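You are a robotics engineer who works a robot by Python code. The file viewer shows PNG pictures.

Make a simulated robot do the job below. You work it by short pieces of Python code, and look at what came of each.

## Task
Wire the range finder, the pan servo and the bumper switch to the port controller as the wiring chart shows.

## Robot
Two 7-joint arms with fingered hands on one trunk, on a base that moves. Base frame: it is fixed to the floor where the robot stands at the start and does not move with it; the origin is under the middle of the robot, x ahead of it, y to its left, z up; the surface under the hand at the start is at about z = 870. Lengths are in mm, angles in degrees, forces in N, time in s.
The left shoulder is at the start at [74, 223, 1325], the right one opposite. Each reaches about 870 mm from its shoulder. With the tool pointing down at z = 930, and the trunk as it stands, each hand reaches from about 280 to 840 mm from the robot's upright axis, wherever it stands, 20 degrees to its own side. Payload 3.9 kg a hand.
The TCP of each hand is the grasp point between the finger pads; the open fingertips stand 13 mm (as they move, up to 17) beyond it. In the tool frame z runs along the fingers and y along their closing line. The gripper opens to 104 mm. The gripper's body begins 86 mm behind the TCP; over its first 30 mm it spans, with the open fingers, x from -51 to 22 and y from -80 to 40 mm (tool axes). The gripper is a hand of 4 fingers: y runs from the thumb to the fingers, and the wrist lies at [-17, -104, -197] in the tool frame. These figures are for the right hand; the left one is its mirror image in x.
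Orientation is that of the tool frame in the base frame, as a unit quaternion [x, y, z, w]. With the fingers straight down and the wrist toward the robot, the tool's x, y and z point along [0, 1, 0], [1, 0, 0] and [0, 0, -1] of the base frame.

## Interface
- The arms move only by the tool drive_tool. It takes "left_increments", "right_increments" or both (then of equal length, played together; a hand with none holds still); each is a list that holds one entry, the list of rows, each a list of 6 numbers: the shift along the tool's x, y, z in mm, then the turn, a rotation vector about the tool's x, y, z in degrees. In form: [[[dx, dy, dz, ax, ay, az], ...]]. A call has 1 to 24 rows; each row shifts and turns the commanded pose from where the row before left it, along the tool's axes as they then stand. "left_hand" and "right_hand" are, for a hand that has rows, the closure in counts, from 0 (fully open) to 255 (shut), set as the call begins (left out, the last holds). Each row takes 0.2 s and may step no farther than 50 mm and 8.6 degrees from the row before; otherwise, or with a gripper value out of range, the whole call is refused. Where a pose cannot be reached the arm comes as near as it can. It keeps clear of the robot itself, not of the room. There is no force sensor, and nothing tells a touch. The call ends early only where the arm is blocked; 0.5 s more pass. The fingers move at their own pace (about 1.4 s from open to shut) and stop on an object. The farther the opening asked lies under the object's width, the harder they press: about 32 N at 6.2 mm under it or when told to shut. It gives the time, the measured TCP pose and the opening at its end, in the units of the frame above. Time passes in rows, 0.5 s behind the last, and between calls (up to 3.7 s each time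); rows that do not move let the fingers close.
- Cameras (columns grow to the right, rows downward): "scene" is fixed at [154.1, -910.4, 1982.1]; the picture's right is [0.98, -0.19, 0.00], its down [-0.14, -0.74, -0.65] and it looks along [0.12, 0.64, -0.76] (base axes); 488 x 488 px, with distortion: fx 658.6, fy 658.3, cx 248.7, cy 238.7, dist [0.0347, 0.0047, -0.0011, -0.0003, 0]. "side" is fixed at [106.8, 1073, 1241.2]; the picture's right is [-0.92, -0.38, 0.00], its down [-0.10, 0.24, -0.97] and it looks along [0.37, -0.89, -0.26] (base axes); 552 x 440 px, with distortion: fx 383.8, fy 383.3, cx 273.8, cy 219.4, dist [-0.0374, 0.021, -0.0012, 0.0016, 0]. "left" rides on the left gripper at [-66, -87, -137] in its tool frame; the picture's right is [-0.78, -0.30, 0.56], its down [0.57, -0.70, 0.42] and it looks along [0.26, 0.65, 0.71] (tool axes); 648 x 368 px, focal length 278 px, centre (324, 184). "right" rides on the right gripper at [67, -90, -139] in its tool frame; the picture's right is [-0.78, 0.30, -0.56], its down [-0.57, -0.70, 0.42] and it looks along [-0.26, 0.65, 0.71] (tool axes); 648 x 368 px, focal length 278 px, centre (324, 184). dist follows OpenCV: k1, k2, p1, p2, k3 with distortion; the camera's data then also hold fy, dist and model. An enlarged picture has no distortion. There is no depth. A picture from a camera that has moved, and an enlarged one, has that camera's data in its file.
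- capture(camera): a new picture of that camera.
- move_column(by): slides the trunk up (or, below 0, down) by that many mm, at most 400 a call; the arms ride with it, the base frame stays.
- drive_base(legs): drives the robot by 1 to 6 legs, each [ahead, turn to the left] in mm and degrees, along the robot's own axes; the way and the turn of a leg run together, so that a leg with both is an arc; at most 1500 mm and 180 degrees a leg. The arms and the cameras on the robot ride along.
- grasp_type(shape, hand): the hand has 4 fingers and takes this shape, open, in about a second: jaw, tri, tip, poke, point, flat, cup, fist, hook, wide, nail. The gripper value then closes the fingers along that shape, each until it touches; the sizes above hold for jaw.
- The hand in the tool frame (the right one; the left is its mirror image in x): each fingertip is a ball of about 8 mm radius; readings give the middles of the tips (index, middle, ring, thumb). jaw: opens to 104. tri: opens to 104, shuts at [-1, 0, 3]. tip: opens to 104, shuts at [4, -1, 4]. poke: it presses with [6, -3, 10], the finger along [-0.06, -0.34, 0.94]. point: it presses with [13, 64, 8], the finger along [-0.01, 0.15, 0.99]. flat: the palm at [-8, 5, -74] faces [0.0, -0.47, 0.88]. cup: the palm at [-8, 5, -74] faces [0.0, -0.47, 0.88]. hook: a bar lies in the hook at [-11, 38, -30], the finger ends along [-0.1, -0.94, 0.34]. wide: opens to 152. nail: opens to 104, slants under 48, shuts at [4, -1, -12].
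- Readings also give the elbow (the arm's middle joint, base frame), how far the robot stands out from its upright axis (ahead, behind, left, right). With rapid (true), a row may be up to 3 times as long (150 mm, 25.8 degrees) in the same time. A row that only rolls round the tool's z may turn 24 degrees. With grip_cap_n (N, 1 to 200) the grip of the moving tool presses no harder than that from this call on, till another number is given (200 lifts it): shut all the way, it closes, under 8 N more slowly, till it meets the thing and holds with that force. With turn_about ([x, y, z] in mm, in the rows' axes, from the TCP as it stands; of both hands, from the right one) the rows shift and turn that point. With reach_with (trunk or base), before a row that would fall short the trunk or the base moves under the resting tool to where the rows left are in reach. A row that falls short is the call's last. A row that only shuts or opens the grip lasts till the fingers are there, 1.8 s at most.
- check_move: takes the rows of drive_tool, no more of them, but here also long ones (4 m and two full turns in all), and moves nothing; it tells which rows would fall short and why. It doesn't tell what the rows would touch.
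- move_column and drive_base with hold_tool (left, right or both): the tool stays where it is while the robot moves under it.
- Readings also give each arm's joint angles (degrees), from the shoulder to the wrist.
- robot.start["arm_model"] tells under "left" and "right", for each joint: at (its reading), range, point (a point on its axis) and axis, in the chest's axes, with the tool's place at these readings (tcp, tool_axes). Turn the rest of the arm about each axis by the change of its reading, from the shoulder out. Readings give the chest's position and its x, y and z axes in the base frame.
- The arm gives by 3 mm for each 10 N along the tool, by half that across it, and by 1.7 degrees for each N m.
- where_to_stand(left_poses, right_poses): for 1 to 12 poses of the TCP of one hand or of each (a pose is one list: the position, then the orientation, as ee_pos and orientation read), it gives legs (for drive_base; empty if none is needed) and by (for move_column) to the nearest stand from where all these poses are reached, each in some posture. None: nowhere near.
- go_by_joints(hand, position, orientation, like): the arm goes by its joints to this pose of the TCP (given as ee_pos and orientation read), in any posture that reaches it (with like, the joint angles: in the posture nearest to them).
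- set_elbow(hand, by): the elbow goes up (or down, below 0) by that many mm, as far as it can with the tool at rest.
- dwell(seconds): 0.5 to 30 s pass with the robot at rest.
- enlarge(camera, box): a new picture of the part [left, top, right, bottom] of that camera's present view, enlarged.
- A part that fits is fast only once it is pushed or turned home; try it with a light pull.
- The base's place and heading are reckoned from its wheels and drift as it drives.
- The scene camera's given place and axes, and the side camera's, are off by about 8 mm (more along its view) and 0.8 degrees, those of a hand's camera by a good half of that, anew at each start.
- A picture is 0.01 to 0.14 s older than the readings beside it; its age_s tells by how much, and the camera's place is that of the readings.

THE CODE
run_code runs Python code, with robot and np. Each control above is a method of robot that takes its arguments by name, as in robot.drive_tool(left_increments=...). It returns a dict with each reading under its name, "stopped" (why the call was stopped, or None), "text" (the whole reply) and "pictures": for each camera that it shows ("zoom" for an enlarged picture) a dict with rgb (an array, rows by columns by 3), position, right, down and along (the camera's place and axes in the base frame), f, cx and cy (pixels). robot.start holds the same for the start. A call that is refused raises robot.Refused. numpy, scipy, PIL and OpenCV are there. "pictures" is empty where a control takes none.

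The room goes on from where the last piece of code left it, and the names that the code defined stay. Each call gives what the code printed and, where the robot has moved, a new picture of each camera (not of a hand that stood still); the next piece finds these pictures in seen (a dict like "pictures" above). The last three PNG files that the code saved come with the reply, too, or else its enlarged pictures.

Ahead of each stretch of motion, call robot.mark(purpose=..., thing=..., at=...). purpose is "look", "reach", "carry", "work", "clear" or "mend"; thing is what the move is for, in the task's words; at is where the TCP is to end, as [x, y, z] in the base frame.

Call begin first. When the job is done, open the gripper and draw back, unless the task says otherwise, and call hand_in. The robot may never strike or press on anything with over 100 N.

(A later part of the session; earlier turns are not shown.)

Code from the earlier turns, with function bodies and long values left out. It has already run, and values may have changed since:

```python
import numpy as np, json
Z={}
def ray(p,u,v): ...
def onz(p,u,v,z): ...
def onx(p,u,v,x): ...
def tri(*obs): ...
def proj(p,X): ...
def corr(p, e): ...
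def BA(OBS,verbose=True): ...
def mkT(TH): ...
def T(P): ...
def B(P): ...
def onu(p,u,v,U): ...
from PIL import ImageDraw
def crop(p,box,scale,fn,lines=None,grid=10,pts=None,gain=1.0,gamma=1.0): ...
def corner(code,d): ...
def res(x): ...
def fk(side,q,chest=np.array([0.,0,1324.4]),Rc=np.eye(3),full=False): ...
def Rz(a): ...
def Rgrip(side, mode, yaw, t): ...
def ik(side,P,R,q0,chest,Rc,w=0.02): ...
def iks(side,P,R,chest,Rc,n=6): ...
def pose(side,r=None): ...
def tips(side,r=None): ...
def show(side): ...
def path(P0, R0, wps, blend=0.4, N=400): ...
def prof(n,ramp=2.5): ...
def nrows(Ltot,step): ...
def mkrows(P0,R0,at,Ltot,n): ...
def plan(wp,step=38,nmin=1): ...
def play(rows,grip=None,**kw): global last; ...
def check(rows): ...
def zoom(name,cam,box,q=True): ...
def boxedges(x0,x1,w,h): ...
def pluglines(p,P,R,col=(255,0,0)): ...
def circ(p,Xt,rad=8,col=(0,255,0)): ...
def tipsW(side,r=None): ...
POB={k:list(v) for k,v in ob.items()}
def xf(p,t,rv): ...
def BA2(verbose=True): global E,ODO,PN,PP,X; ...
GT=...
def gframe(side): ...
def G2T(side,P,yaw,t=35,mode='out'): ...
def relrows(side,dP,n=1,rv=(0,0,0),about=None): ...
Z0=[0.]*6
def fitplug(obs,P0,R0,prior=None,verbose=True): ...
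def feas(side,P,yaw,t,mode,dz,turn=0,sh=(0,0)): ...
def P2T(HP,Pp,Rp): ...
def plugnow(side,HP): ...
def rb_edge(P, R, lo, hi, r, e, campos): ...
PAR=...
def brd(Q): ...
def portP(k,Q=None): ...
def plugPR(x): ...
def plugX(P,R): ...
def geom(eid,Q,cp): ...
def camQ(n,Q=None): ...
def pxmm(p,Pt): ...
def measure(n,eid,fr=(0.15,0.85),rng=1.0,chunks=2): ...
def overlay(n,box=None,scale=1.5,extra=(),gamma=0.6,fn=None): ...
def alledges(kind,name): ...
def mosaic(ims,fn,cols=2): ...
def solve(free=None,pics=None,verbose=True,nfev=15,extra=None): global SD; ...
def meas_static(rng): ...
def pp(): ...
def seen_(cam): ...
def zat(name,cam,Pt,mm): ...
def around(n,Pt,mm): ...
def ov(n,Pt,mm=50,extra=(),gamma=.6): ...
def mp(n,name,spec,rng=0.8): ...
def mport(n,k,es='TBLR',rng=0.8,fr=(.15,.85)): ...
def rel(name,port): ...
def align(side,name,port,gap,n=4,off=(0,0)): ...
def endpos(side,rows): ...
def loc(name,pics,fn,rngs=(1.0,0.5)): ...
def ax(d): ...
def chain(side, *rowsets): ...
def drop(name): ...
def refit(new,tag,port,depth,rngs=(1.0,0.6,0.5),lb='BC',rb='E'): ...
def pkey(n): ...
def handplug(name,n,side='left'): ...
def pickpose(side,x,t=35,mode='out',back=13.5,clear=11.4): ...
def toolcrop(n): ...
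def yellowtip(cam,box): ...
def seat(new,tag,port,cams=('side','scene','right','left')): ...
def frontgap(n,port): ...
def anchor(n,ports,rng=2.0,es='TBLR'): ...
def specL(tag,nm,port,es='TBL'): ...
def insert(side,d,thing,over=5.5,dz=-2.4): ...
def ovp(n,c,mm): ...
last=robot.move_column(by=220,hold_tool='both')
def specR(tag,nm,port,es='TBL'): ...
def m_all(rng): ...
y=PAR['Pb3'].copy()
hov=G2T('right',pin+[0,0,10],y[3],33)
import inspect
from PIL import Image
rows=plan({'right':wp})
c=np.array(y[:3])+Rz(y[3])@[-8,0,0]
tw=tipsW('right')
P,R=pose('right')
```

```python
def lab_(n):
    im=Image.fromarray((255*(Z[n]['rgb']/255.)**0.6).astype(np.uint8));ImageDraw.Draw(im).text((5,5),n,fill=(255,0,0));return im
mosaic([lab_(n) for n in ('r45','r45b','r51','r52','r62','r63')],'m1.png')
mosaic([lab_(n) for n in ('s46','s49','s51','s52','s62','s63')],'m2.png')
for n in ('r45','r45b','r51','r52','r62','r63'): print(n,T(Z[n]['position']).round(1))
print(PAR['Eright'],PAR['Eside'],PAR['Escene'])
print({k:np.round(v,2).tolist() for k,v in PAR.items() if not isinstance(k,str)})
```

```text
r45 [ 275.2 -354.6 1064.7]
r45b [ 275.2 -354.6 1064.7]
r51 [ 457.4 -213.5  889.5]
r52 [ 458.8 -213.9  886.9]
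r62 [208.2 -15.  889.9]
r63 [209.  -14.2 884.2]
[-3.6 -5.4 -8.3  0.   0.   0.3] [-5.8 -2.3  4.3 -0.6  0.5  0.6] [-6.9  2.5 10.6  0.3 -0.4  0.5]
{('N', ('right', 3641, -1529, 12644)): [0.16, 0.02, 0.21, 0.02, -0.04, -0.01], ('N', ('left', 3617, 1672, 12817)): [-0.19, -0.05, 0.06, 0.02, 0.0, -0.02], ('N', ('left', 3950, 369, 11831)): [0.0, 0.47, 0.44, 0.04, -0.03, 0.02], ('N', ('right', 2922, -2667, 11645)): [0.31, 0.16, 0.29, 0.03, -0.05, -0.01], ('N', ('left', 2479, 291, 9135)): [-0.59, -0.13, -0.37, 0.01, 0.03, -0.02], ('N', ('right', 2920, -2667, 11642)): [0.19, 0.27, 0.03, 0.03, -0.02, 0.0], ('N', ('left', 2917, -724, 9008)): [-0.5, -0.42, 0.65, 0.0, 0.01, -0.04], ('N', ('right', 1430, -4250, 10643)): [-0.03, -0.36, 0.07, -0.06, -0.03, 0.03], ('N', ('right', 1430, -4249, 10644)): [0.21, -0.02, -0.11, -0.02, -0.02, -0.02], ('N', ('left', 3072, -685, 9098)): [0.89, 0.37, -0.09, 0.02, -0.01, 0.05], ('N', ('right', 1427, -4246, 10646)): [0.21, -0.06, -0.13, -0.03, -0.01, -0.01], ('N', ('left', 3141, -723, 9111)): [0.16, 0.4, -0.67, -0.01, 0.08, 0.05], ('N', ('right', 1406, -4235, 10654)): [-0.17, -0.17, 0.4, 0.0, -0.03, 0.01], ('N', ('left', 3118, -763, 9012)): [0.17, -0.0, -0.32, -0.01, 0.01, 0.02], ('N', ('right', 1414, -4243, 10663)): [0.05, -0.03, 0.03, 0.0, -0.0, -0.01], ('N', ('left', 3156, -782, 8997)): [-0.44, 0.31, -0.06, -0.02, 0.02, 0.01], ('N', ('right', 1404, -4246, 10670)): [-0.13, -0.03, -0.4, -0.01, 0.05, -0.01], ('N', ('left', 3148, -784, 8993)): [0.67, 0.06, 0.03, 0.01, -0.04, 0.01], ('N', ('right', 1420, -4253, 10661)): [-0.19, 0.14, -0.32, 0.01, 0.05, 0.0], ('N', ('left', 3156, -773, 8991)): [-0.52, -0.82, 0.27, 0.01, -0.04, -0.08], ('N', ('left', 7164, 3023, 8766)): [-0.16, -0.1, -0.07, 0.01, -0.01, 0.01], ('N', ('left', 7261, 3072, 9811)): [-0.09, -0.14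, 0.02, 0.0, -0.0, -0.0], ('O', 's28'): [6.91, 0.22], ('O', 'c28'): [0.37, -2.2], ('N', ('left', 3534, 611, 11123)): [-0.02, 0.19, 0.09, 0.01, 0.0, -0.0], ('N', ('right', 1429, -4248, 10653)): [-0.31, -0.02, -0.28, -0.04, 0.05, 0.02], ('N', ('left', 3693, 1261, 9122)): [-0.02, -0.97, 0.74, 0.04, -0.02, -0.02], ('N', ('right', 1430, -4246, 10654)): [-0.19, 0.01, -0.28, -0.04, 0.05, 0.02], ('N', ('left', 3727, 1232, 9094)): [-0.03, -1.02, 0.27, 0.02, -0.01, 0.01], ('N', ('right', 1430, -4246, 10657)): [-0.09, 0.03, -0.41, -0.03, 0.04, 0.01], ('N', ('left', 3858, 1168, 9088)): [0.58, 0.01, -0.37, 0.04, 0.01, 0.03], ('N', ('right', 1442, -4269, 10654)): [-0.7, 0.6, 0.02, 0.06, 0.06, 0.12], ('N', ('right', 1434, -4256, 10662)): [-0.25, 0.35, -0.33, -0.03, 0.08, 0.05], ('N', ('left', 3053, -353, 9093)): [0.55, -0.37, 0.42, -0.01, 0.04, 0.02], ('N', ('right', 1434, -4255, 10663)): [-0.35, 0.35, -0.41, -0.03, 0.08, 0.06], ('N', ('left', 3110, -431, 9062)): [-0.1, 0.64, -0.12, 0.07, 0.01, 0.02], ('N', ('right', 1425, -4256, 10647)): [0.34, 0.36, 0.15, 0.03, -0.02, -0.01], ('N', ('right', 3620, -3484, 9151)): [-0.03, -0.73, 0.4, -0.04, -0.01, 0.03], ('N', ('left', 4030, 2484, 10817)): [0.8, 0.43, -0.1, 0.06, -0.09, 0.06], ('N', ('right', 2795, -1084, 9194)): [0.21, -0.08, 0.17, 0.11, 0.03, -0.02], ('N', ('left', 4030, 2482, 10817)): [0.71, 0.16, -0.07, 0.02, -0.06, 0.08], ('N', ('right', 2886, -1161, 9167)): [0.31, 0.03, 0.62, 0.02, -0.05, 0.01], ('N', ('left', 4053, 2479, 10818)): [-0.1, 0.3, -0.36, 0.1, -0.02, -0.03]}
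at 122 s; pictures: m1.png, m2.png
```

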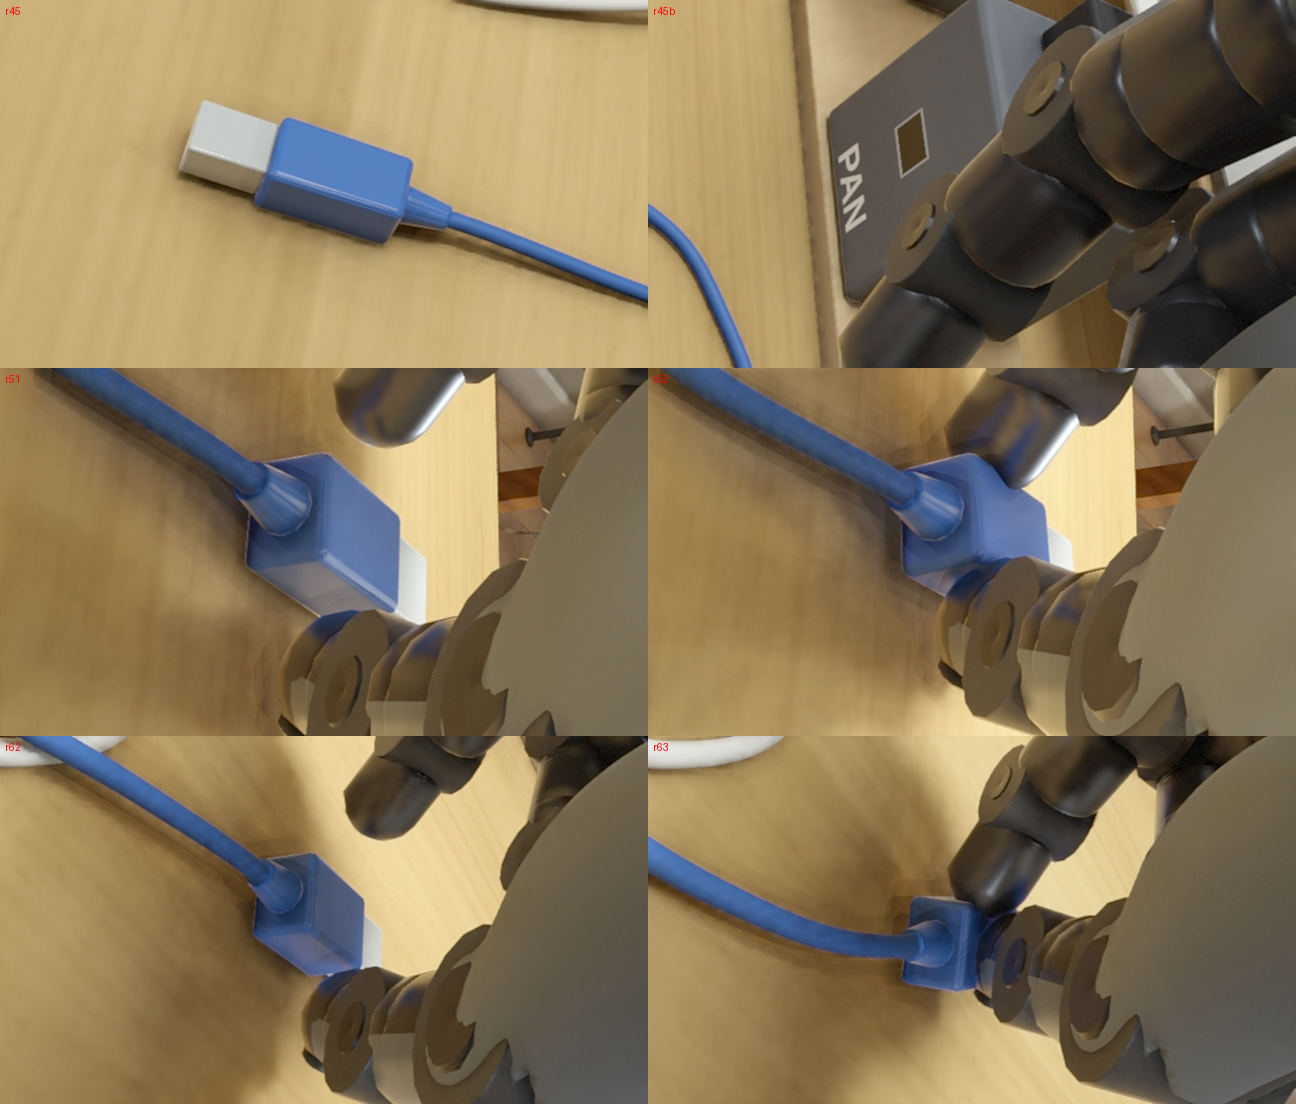

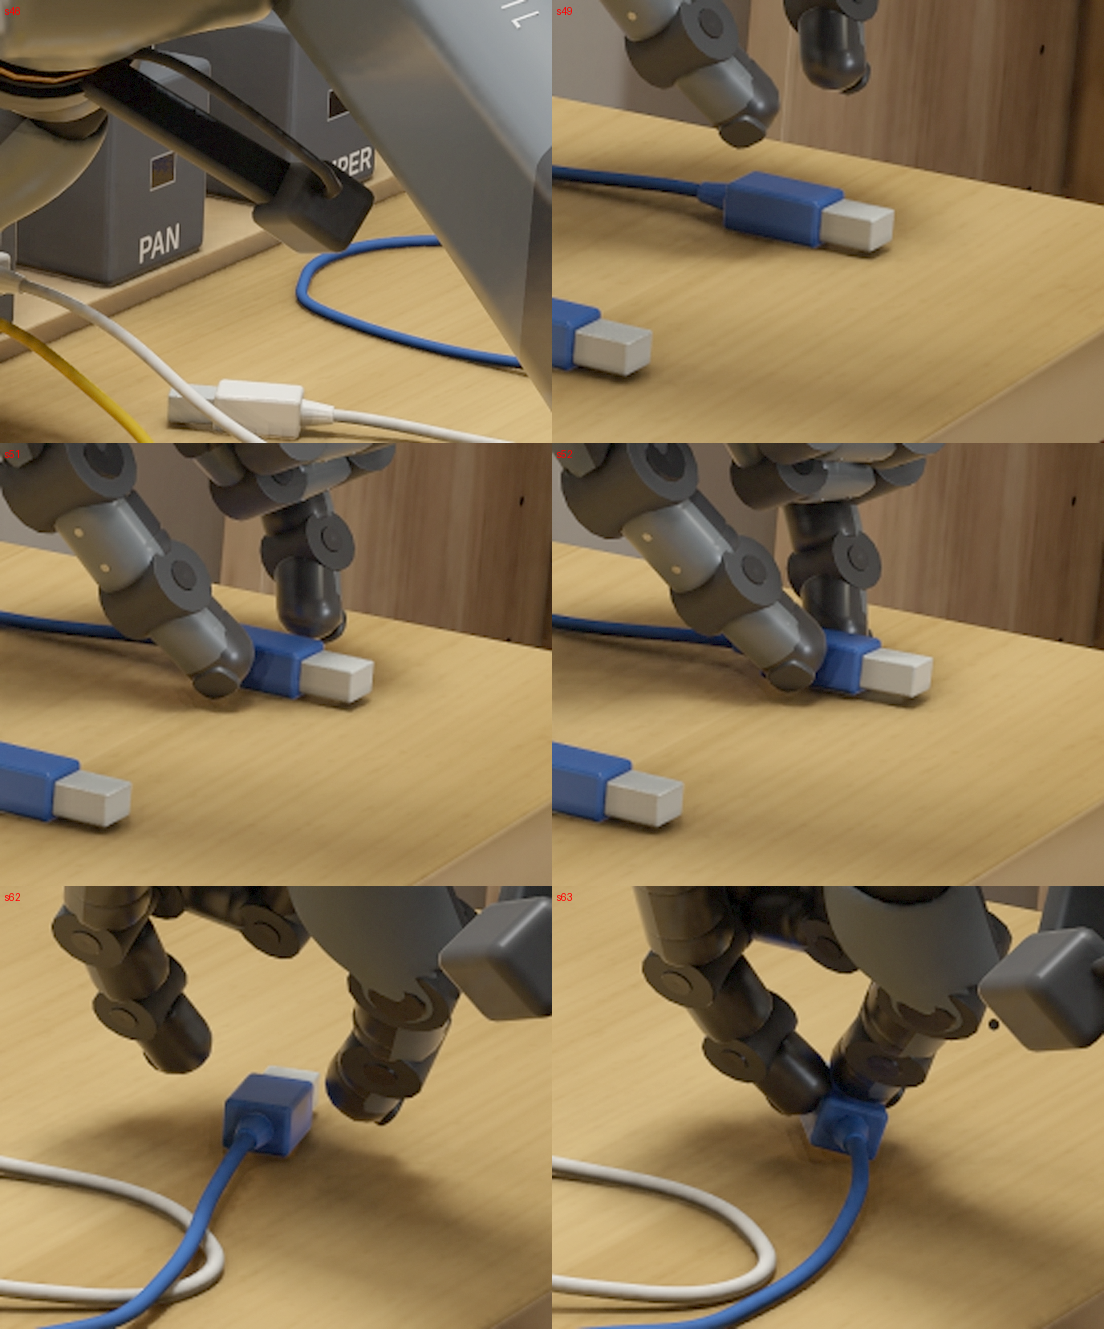

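```python
cb2=np.array(PAR['Pb2'][:3])+Rz(PAR['Pb2'][3])@[-8,0,0]
mosaic([ov('r51',cb2,45,extra=alledges('nose','b2')+alledges('body','b2')),ov('r52',cb2,45,extra=alledges('nose','b2')+alledges('body','b2')),ov('r62',c,45,extra=alledges('nose','b4')+alledges('body','b4')),ov('s51',cb2,60,extra=alledges('nose','b2')+alledges('body','b2'))],'m1.png')
def camtool(n):
    p=Z[n];Rc=np.array([p['right'],p['down'],p['along']]).T
    return np.array(p['position']),Rc
# tool pose from camera pose (zoom pictures may have rotated axes -> use ray only)
print(camtool('r62'),camtool('r63'));print({k:np.round(seen['right'][k],3) for k in ('position','right','down','along')})
print(Z['r62']['cx'],Z['r62']['cy'],Z['r62']['f'])
```

```text
(array([191.5, -83. , 889.9]), array([[-0. , -0.9,  0.5],
       [-0.4, -0.4, -0.8],
       [ 0.9, -0.2, -0.3]])) (array([192.6, -82.5, 884.2]), array([[-0. , -0.9,  0.5],
       [-0.4, -0.4, -0.8],
       [ 0.9, -0.2, -0.3]]))
{'position': array([192.6, -82.5, 884.2]), 'right': array([-0. , -0.4,  0.9]), 'down': array([-0.9, -0.4, -0.2]), 'along': array([ 0.5, -0.8, -0.3])}
377.7 -58.5 1031.3
at 122 s; pictures: m1.png
```

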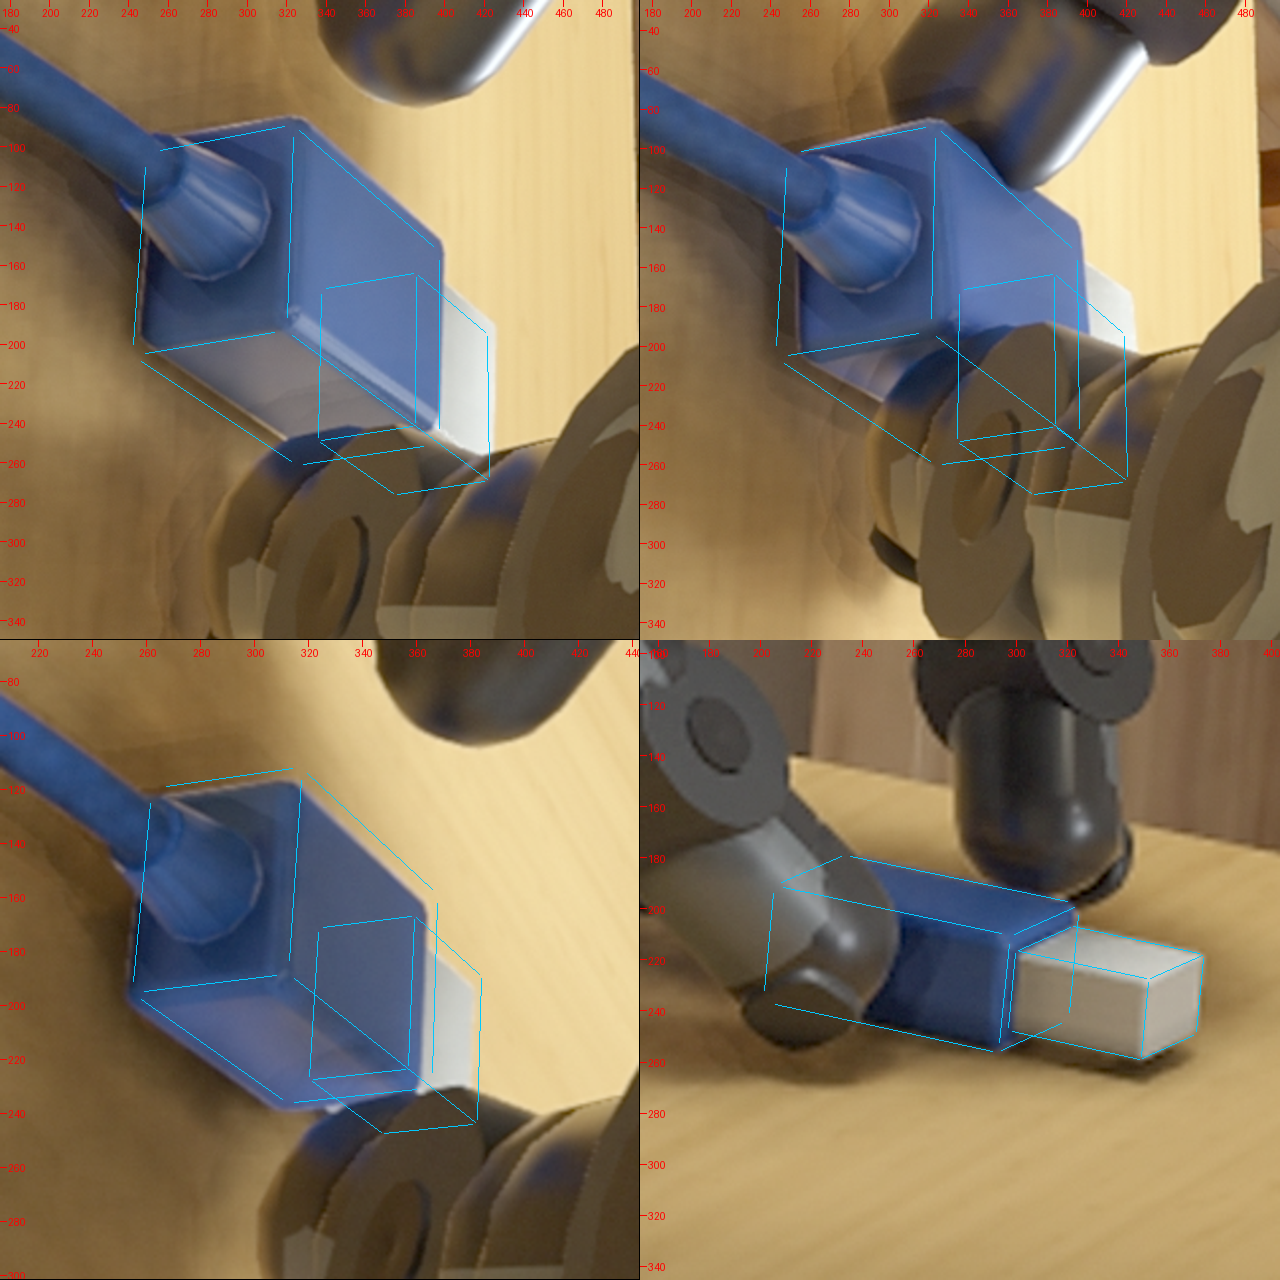

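```python
P,R=pose('right')
robot.mark(purpose='mend',thing='loose plug of the blue lead',at=B(P+[0,0,11]).tolist())
play({'right':relrows('right',np.array([0,0,11.]),1)});print(tipsW('right')[[0,3]])
zat('c64','scene',c,110);zat('s64','side',c,75);zat('r64','right',c,60)
PAR['Pb5']=np.array([313.5,-159.5,805.9,-52,0,0.])
mosaic([ov(n,c,60,extra=alledges('nose','b5')+alledges('body','b5')) for n in ('c64','s64','r64')],'m1.png')
print(GT)
```

```text
right P [ 311.  -147.5  830. ] w 5.7 tips [6.9, 1.9, 1.3] [-4.3, -8.8, 1.7] q [-19.6, 14.5, -52.4, 75.8, -72.3, -65.5, 81.5] stop None chest [0.4, 0.7, 1443.7]
[[ 313.9 -142.3  825.7]
 [ 302.2 -151.9  829.2]]
{'left': (array([-7.8, 10.9,  3.2]), array([ -0. , -13.9,   2.6])), 'right': (array([ 7.8, 10.9,  3.2]), array([  0. , -13.9,   2.6]))}
at 122 s; pictures: scene, right, side, m1.png
```

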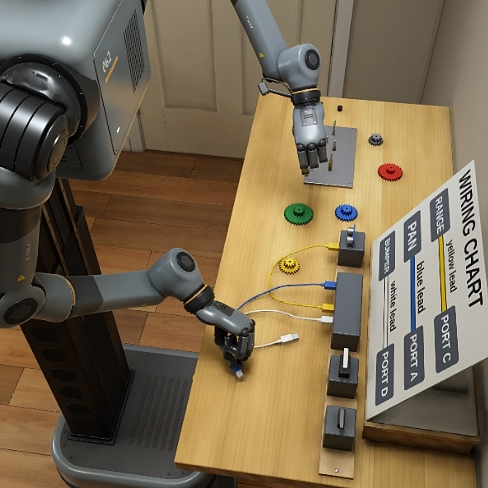

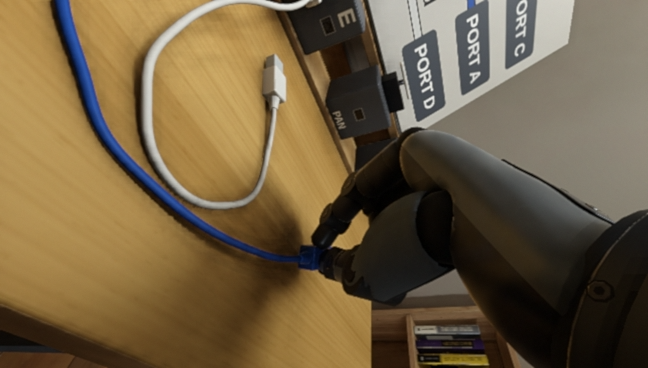

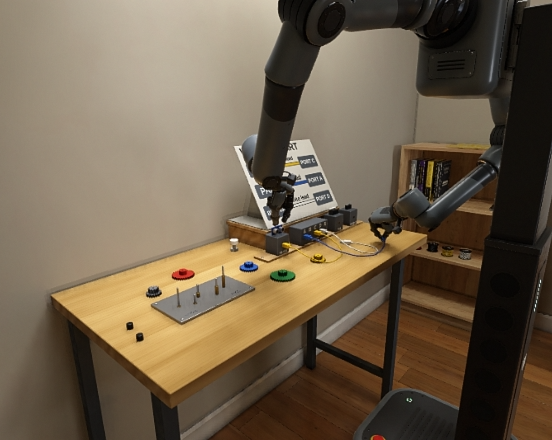

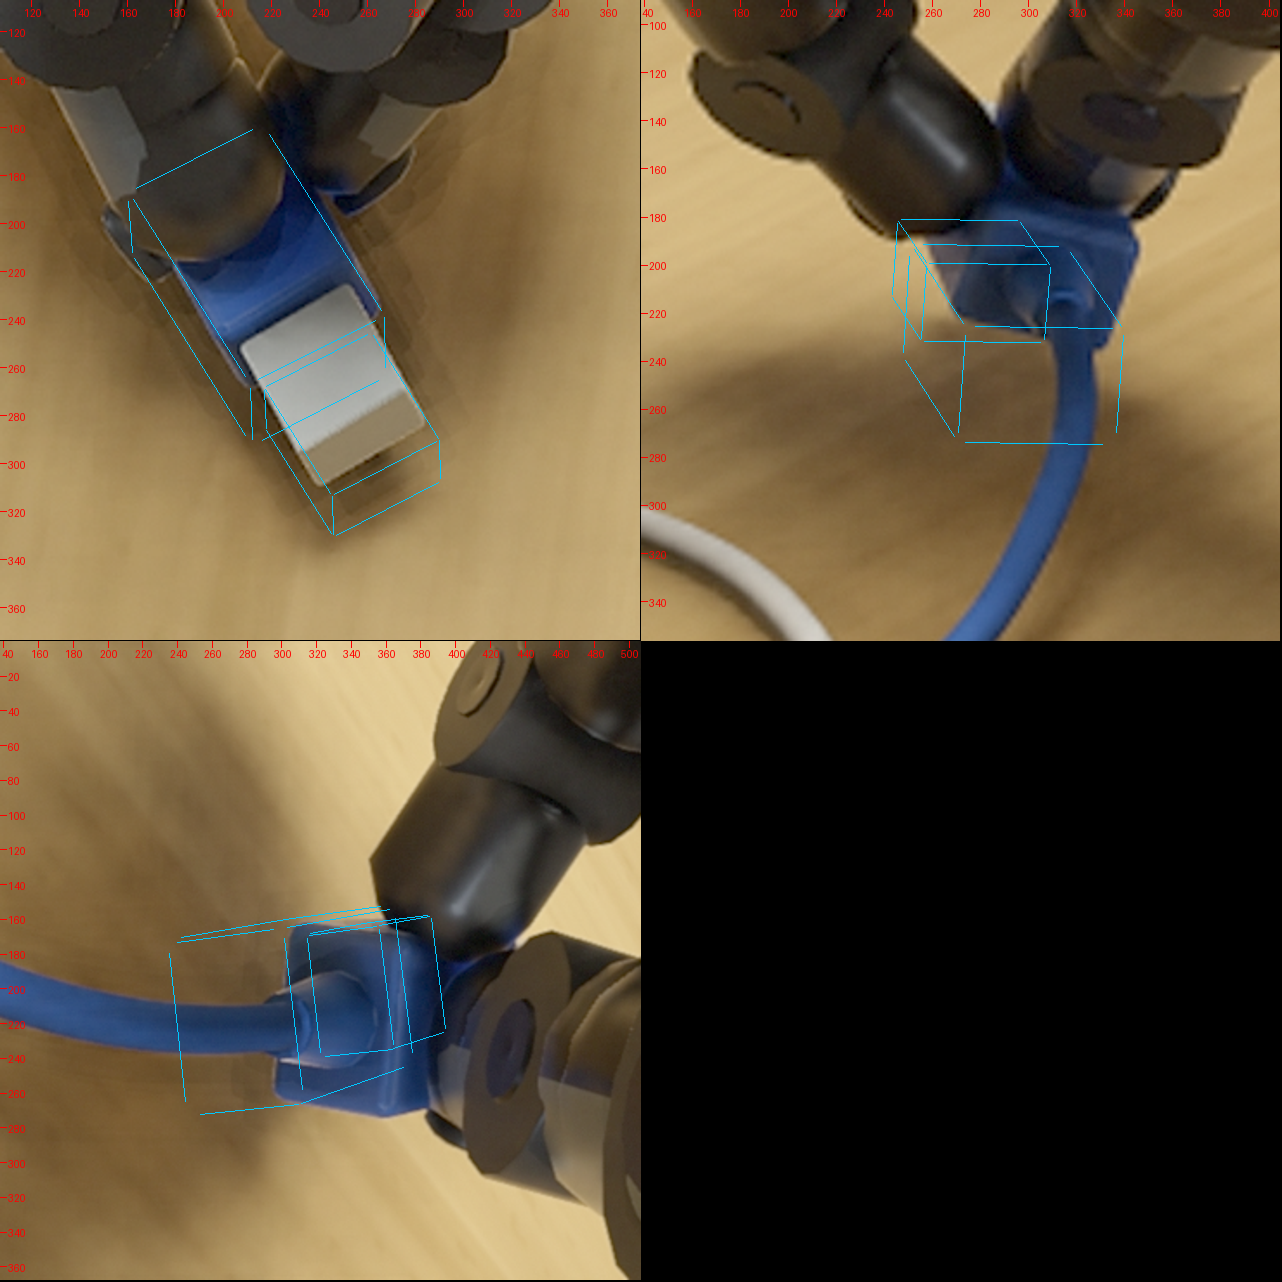

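```python
print(POB.keys());print(next(iter(POB.items())) if POB else None)
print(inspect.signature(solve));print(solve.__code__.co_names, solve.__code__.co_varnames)
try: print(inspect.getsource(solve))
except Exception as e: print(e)
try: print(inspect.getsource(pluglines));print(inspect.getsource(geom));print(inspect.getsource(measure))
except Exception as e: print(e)
```

```text
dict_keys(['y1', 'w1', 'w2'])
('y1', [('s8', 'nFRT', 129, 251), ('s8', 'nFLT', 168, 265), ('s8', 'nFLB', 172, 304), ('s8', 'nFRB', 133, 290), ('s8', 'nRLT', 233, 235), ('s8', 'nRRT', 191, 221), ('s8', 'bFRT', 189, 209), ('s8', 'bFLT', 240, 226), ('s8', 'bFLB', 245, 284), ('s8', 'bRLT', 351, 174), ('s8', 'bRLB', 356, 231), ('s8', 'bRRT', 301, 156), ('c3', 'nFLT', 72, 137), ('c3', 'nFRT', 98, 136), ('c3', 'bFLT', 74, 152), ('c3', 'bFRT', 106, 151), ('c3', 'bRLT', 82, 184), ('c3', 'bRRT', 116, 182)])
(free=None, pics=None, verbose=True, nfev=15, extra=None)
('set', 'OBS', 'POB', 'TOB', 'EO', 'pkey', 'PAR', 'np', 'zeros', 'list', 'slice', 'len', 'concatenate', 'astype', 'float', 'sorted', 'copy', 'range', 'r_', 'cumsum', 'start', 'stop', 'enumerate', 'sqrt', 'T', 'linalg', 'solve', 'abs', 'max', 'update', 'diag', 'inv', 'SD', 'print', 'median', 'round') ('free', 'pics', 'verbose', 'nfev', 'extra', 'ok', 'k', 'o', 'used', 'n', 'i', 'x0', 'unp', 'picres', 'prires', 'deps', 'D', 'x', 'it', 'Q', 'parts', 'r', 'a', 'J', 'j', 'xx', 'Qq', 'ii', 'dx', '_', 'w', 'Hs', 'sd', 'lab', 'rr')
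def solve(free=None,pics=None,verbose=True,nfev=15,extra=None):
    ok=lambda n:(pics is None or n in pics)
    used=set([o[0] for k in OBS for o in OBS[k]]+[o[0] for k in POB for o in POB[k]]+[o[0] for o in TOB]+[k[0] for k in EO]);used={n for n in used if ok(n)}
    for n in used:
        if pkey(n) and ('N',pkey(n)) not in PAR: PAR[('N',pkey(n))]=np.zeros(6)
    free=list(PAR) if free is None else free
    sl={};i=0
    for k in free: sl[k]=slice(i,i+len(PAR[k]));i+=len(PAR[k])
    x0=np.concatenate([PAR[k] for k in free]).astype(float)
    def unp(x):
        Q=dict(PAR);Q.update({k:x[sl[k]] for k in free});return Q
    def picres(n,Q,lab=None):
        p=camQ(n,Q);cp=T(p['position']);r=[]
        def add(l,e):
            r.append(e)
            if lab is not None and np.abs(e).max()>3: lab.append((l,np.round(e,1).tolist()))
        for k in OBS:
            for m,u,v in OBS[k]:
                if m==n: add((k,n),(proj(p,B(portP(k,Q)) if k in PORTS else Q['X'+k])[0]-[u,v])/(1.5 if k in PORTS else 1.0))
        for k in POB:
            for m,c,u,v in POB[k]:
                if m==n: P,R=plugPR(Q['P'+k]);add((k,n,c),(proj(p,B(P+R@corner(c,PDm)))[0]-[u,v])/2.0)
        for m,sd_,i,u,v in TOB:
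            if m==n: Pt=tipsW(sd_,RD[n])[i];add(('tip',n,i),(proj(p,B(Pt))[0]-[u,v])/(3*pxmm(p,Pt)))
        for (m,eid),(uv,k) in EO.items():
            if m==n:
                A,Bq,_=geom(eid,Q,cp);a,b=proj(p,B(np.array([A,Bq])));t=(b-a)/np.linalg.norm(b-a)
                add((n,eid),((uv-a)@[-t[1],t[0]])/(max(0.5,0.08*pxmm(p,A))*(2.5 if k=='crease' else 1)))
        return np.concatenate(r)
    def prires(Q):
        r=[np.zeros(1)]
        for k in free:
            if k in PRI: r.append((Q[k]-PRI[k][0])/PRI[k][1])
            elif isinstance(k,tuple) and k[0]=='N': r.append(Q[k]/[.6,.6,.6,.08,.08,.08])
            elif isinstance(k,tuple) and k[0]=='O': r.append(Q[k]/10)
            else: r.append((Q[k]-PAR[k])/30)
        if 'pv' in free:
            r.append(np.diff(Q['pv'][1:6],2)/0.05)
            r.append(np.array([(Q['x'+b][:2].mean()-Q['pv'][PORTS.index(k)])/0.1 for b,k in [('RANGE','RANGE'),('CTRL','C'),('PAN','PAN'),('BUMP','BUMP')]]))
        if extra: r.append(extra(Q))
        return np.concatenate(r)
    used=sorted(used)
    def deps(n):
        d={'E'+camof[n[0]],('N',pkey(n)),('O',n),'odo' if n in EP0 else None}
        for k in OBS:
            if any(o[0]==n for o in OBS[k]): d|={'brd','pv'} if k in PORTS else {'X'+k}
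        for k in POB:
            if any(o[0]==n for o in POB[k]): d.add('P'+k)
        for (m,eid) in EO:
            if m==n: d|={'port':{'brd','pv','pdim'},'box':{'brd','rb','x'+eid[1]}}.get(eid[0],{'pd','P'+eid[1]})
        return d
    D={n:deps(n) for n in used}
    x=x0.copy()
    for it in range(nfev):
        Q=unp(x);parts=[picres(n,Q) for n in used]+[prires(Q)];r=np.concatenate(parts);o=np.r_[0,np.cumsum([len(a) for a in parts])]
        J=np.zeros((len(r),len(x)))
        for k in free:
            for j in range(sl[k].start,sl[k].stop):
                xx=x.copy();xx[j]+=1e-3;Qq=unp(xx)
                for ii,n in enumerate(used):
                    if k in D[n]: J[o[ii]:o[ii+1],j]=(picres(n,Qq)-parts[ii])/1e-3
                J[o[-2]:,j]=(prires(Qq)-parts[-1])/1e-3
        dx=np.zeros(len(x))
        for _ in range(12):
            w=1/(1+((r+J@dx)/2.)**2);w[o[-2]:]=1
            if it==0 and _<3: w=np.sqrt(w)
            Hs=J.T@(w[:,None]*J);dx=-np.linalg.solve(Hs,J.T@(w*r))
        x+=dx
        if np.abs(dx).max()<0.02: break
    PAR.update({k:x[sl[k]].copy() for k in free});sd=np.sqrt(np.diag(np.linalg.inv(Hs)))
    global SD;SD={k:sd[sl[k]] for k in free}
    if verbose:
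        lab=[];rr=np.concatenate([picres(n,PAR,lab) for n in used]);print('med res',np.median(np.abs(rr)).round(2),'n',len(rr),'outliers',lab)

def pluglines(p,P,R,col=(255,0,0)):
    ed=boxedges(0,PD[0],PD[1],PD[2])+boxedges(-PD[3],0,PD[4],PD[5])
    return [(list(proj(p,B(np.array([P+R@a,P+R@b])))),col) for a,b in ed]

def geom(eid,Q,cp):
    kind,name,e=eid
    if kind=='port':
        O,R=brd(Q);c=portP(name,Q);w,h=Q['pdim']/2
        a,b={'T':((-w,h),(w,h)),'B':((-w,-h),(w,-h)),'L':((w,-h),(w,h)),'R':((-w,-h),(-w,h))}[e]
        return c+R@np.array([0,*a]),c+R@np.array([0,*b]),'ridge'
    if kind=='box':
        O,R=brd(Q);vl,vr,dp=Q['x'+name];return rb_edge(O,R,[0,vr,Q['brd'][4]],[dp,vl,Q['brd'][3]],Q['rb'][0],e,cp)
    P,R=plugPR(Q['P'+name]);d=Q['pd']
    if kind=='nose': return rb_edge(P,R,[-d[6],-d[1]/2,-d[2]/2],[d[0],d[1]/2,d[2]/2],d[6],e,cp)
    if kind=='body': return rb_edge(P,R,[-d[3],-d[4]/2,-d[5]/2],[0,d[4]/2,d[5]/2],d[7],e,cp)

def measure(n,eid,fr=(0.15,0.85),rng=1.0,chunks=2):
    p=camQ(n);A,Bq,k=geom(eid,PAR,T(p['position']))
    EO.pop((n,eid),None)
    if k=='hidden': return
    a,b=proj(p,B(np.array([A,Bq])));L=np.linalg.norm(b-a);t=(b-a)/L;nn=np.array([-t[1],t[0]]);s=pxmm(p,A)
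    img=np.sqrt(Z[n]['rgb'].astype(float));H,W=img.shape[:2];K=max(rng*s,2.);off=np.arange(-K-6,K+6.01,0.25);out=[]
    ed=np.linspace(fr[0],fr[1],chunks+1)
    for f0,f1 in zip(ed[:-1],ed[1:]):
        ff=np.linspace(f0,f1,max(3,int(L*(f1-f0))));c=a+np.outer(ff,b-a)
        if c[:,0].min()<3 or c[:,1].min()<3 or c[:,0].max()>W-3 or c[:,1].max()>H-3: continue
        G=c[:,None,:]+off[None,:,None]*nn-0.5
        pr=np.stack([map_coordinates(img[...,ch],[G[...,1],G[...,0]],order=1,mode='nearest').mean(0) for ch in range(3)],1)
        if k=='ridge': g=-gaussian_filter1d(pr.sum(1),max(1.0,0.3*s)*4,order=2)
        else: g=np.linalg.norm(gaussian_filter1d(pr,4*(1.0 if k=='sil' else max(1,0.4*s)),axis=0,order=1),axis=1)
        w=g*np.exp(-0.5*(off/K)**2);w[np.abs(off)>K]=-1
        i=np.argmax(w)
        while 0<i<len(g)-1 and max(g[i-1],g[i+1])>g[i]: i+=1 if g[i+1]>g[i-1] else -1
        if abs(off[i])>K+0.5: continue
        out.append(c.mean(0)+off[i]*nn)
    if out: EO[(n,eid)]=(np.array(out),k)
at 122 s; pictures: none, as the robot has not moved
```

```python
POB['b5']=[('c64','nRRT',206.6,251.3),('c64','nRLT',253.9,224.6),('c64','nFLT',274.8,268.8),('c64','nFRT',232.6,294.2),('c64','nFRB',239.7,309.2),('c64','nFLB',284.4,283.3),
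('s64','bRLB',269.1,220.7),('s64','bRRB',331.4,234.4),('s64','bRRT',346,189.6),
('r64','bRLB',304.8,163.7),('r64','bRRB',295,262.5),('r64','bRRT',363.4,274),('r64','bRLT',371,169.4)]
solve(['Pb5'],pics={'c64','s64','r64'});del POB['b5']
print(PAR['Pb5'])
mosaic([ov(n,c,60,extra=alledges('nose','b5')+alledges('body','b5')) for n in ('c64','s64','r64')],'m1.png')
Pp,Rp=plugPR(PAR['Pb5']);cs=np.array([Pp+Rp@[a,b,d] for a in (0,-24) for b in (-7.5,7.5) for d in (-6,)]);print(cs)
print((tipsW('right')[[0,3]]-Pp)@Rp)
```

```text
med res 0.71 n 26 outliers []
[ 312.4 -161.3  818.1  -55.3   -6.3   12. ]
[[ 307.8 -165.5  810.7]
 [ 319.7 -156.9  813.9]
 [ 294.3 -145.9  808.1]
 [ 306.1 -137.2  811.2]]
[[-13.9  13.7   6.5]
 [-12.3  -0.4  12.8]]
at 122 s; pictures: m1.png
```

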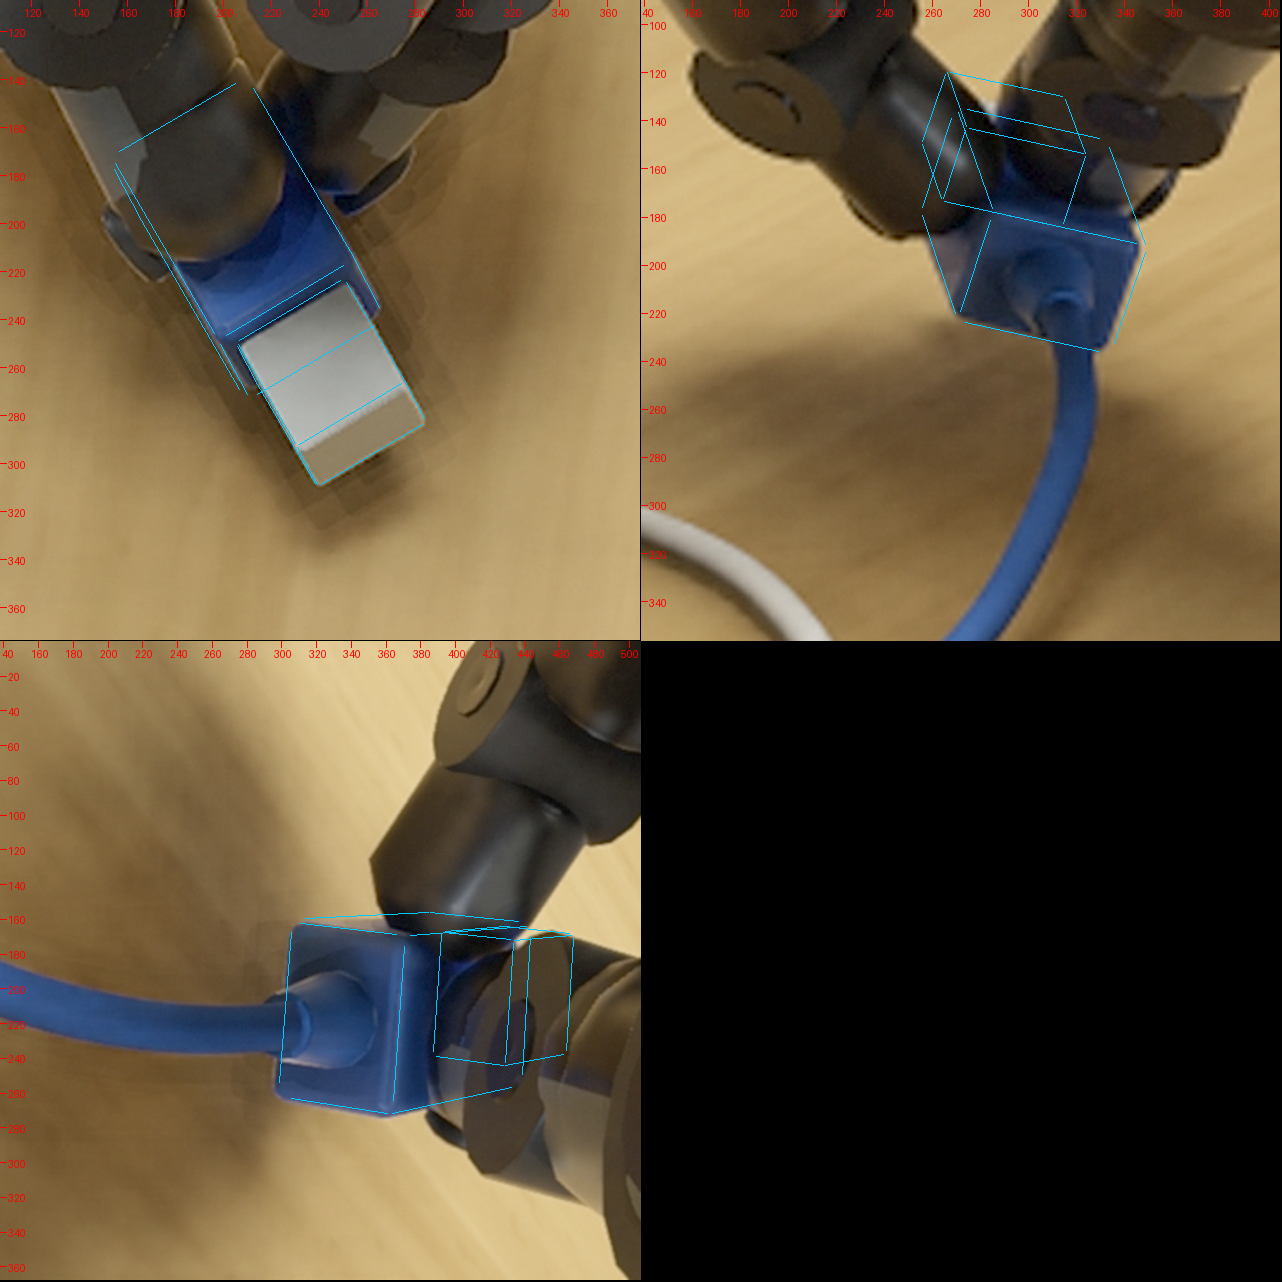

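```python
y=np.array([312.4,-161.0,805.9,-55.3,0,0])
hv=pickpose('right',y,t=33,back=14.5,clear=10.4)
pin=y[:3]+Rz(y[3])@[-14.5,0,5];hov=G2T('right',pin+[0,0,10],y[3],33);print(hov[0])
P,R=pose('right')
robot.mark(purpose='mend',thing='loose plug of the blue lead',at=B(hov[0]).tolist())
play({'right':relrows('right',np.array([0,0,-7.5]),1)})
rows=plan({'right':[hov]},nmin=4);check(rows)
play(rows,grip={'right':200});print('out of reach' in last['text']);print(tipsW('right')[[0,3]])
c=y[:3]+Rz(y[3])@[-8,0,0]
zat('c65','scene',c,110);zat('s65','side',c,75);zat('r65','right',c,60)
PAR['Pb6']=y.copy()
mosaic([ov(n,c,60,extra=alledges('nose','b6')+alledges('body','b6')) for n in ('c65','s65','r65')],'m1.png')
```

```text
tips at pick [[ 306.1 -144.7  810.3]
 [ 298.8 -157.9  813.8]]
[ 305.4 -150.5  825.6]
right P [ 311.  -145.9  821.9] w 5.7 tips [6.9, 1.9, 1.3] [-4.3, -8.8, 1.7] q [-18.9, 13.8, -52.5, 73.7, -72.6, -65.3, 82.9] stop None chest [0.7, 0.7, 1443.7]
6 rows: every row is in reach
right fingertips at the last pose, as now bent (base frame): [[241.0, -238.0, 821.0], [225.0, -224.0, 878.0], [221.0, -237.0, 893.0], [229.0, -249.0, 825.0]]
right P [ 304.3 -150.2  825.1] w 23.9 tips [8.5, 18.8, 5.3] [0.4, -22.0, 2.2] q [-18.7, 28.3, -57.4, 81.3, -76.8, -51.4, 81.9] stop None chest [0.7, 0.7, 1443.7]
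False
[[ 321.6 -138.9  819.7]
 [ 284.7 -158.4  819. ]]
at 124 s; pictures: scene, right, side, m1.png
```

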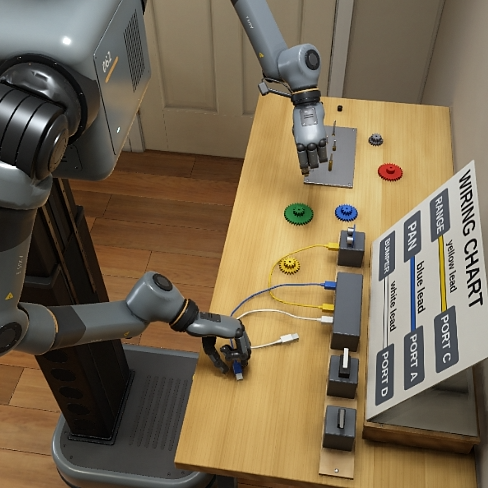

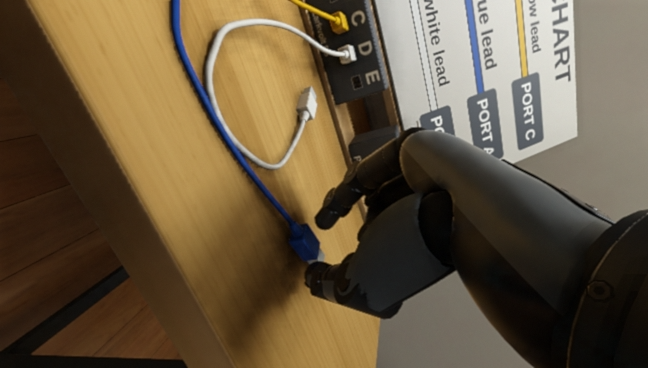

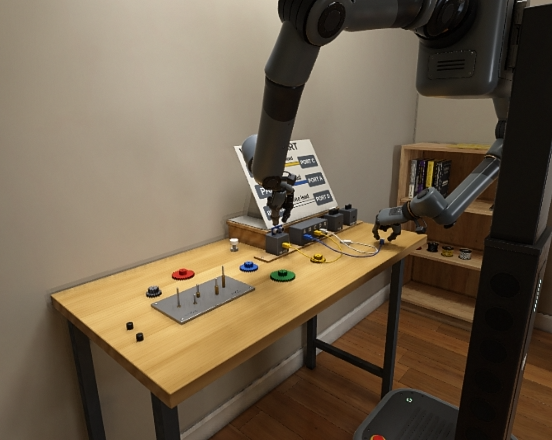

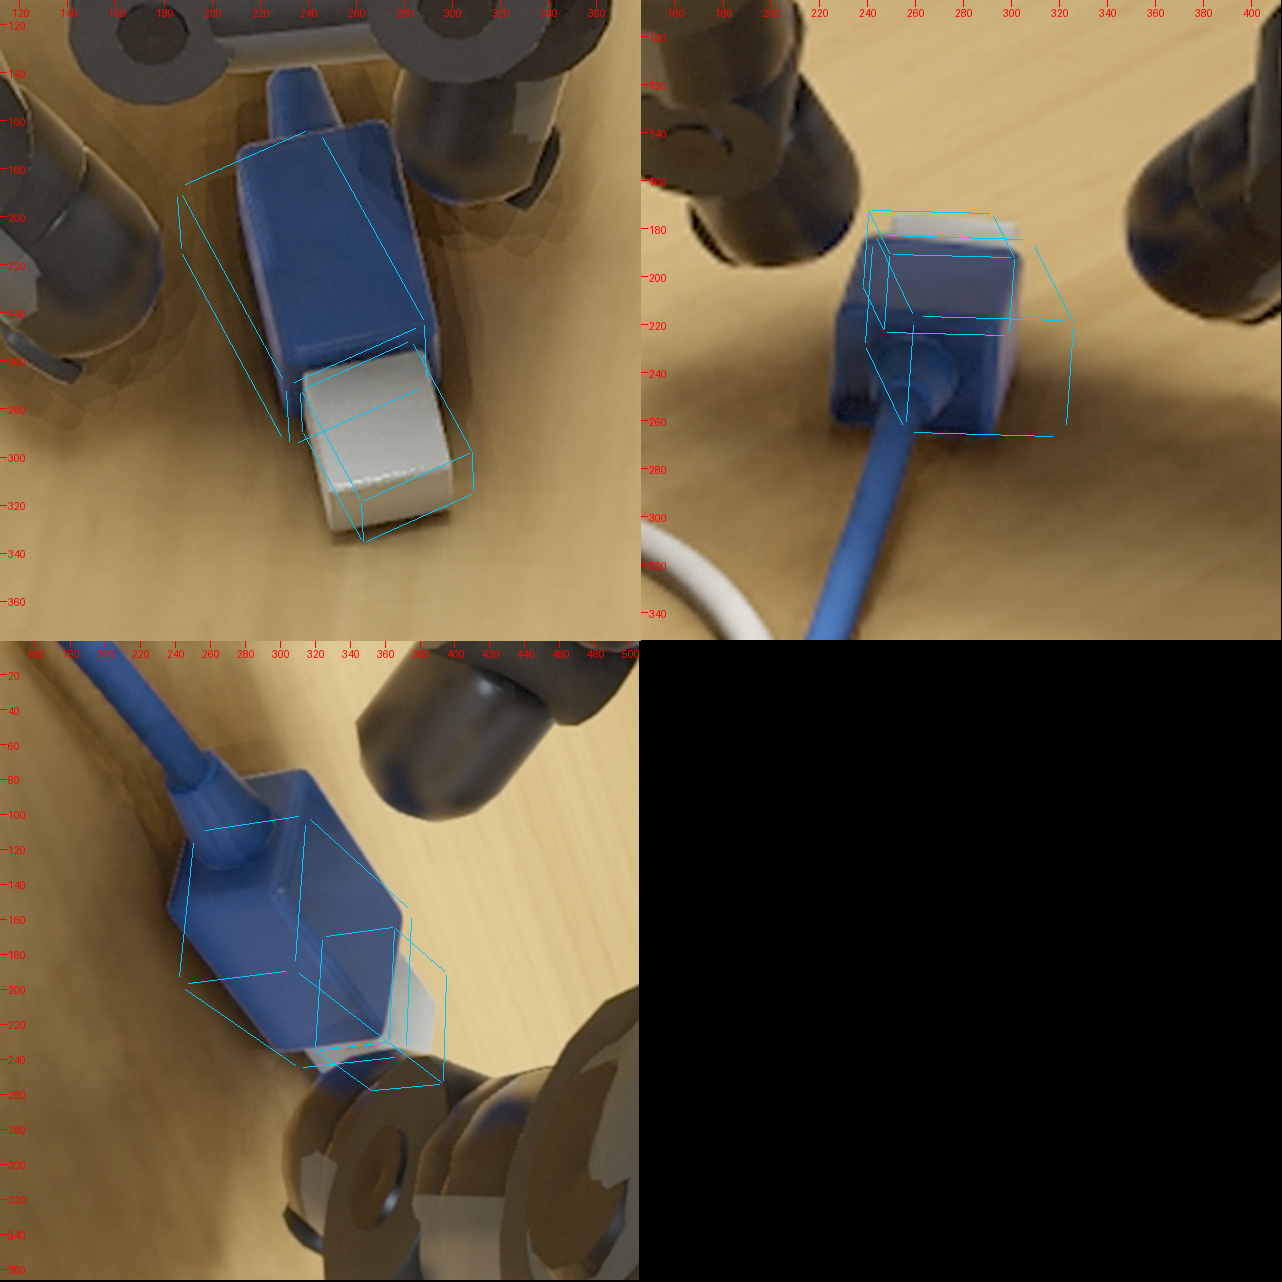

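```python
PAR['Pb6']=np.array([313.0,-160.3,805.9,-70,0,0.])
def spec65(tag,nm):
    def f(rng):
        mp('c'+tag,nm,'nFB nLT:.3,.9 nRB:.3,.9 bKT bLT:.5,.9 bRT:.1,.6 nFL nFR',rng)
        mp('s'+tag,nm,'bKL bKB:.6,.95 bFT bFR:.3,.9 bLT bRB nFT',rng)
        mp('r'+tag,nm,'bLT bFT bRB bKB:.05,.4 bKL:.6,.95 nFT:.4,.9',rng)
    return f
POB['b6']=[('c65','nRRT',238,265.5),('c65','nRLT',288.5,255.5),('c65','nFRB',249.5,331),('c65','nFLB',300,322),('c65','bRRT',210,171),('c65','bRLT',273,160),
('s65','bRLB',224.5,260),('s65','bRRB',293,265),('s65','bFRT',305,187),('s65','bFLT',238,183),
('r65','bRRB',235,153),('r65','bRLT',317,73),('r65','bFLT',372,157),('r65','bFRB',299,236)]
solve(['Pb6'],pics={'c65','s65','r65'});del POB['b6'];print(PAR['Pb6'])
loc('b6',['c65','s65','r65'],spec65('65','b6'),(1.0,0.6));print(PAR['Pb6'],PAR[('N',pkey('r65'))])
mosaic([ov(n,c,60,extra=alledges('nose','b6')+alledges('body','b6')) for n in ('c65','s65','r65')],'m1.png')
```

```text
med res 0.51 n 28 outliers [(('b6', 's65', 'bRLB'), [0.7, 3.1]), (('b6', 's65', 'bRRB'), [0.1, 3.6])]
[ 312.6 -159.9  805.2  -69.3    0.    -1.1]
med res 0.68 n 40 outliers [(('s65', ('body', 'b6', 'KB')), [-3.3, 4.1])]
sd [0.04, 0.06, 0.05, 0.15, 0.18, 0.45]
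[ 312.8 -160.   805.7  -69.3   -0.8    0.5] [ 0.1  0.7  1.1 -0.  -0.   0. ]
at 124 s; pictures: m1.png
```

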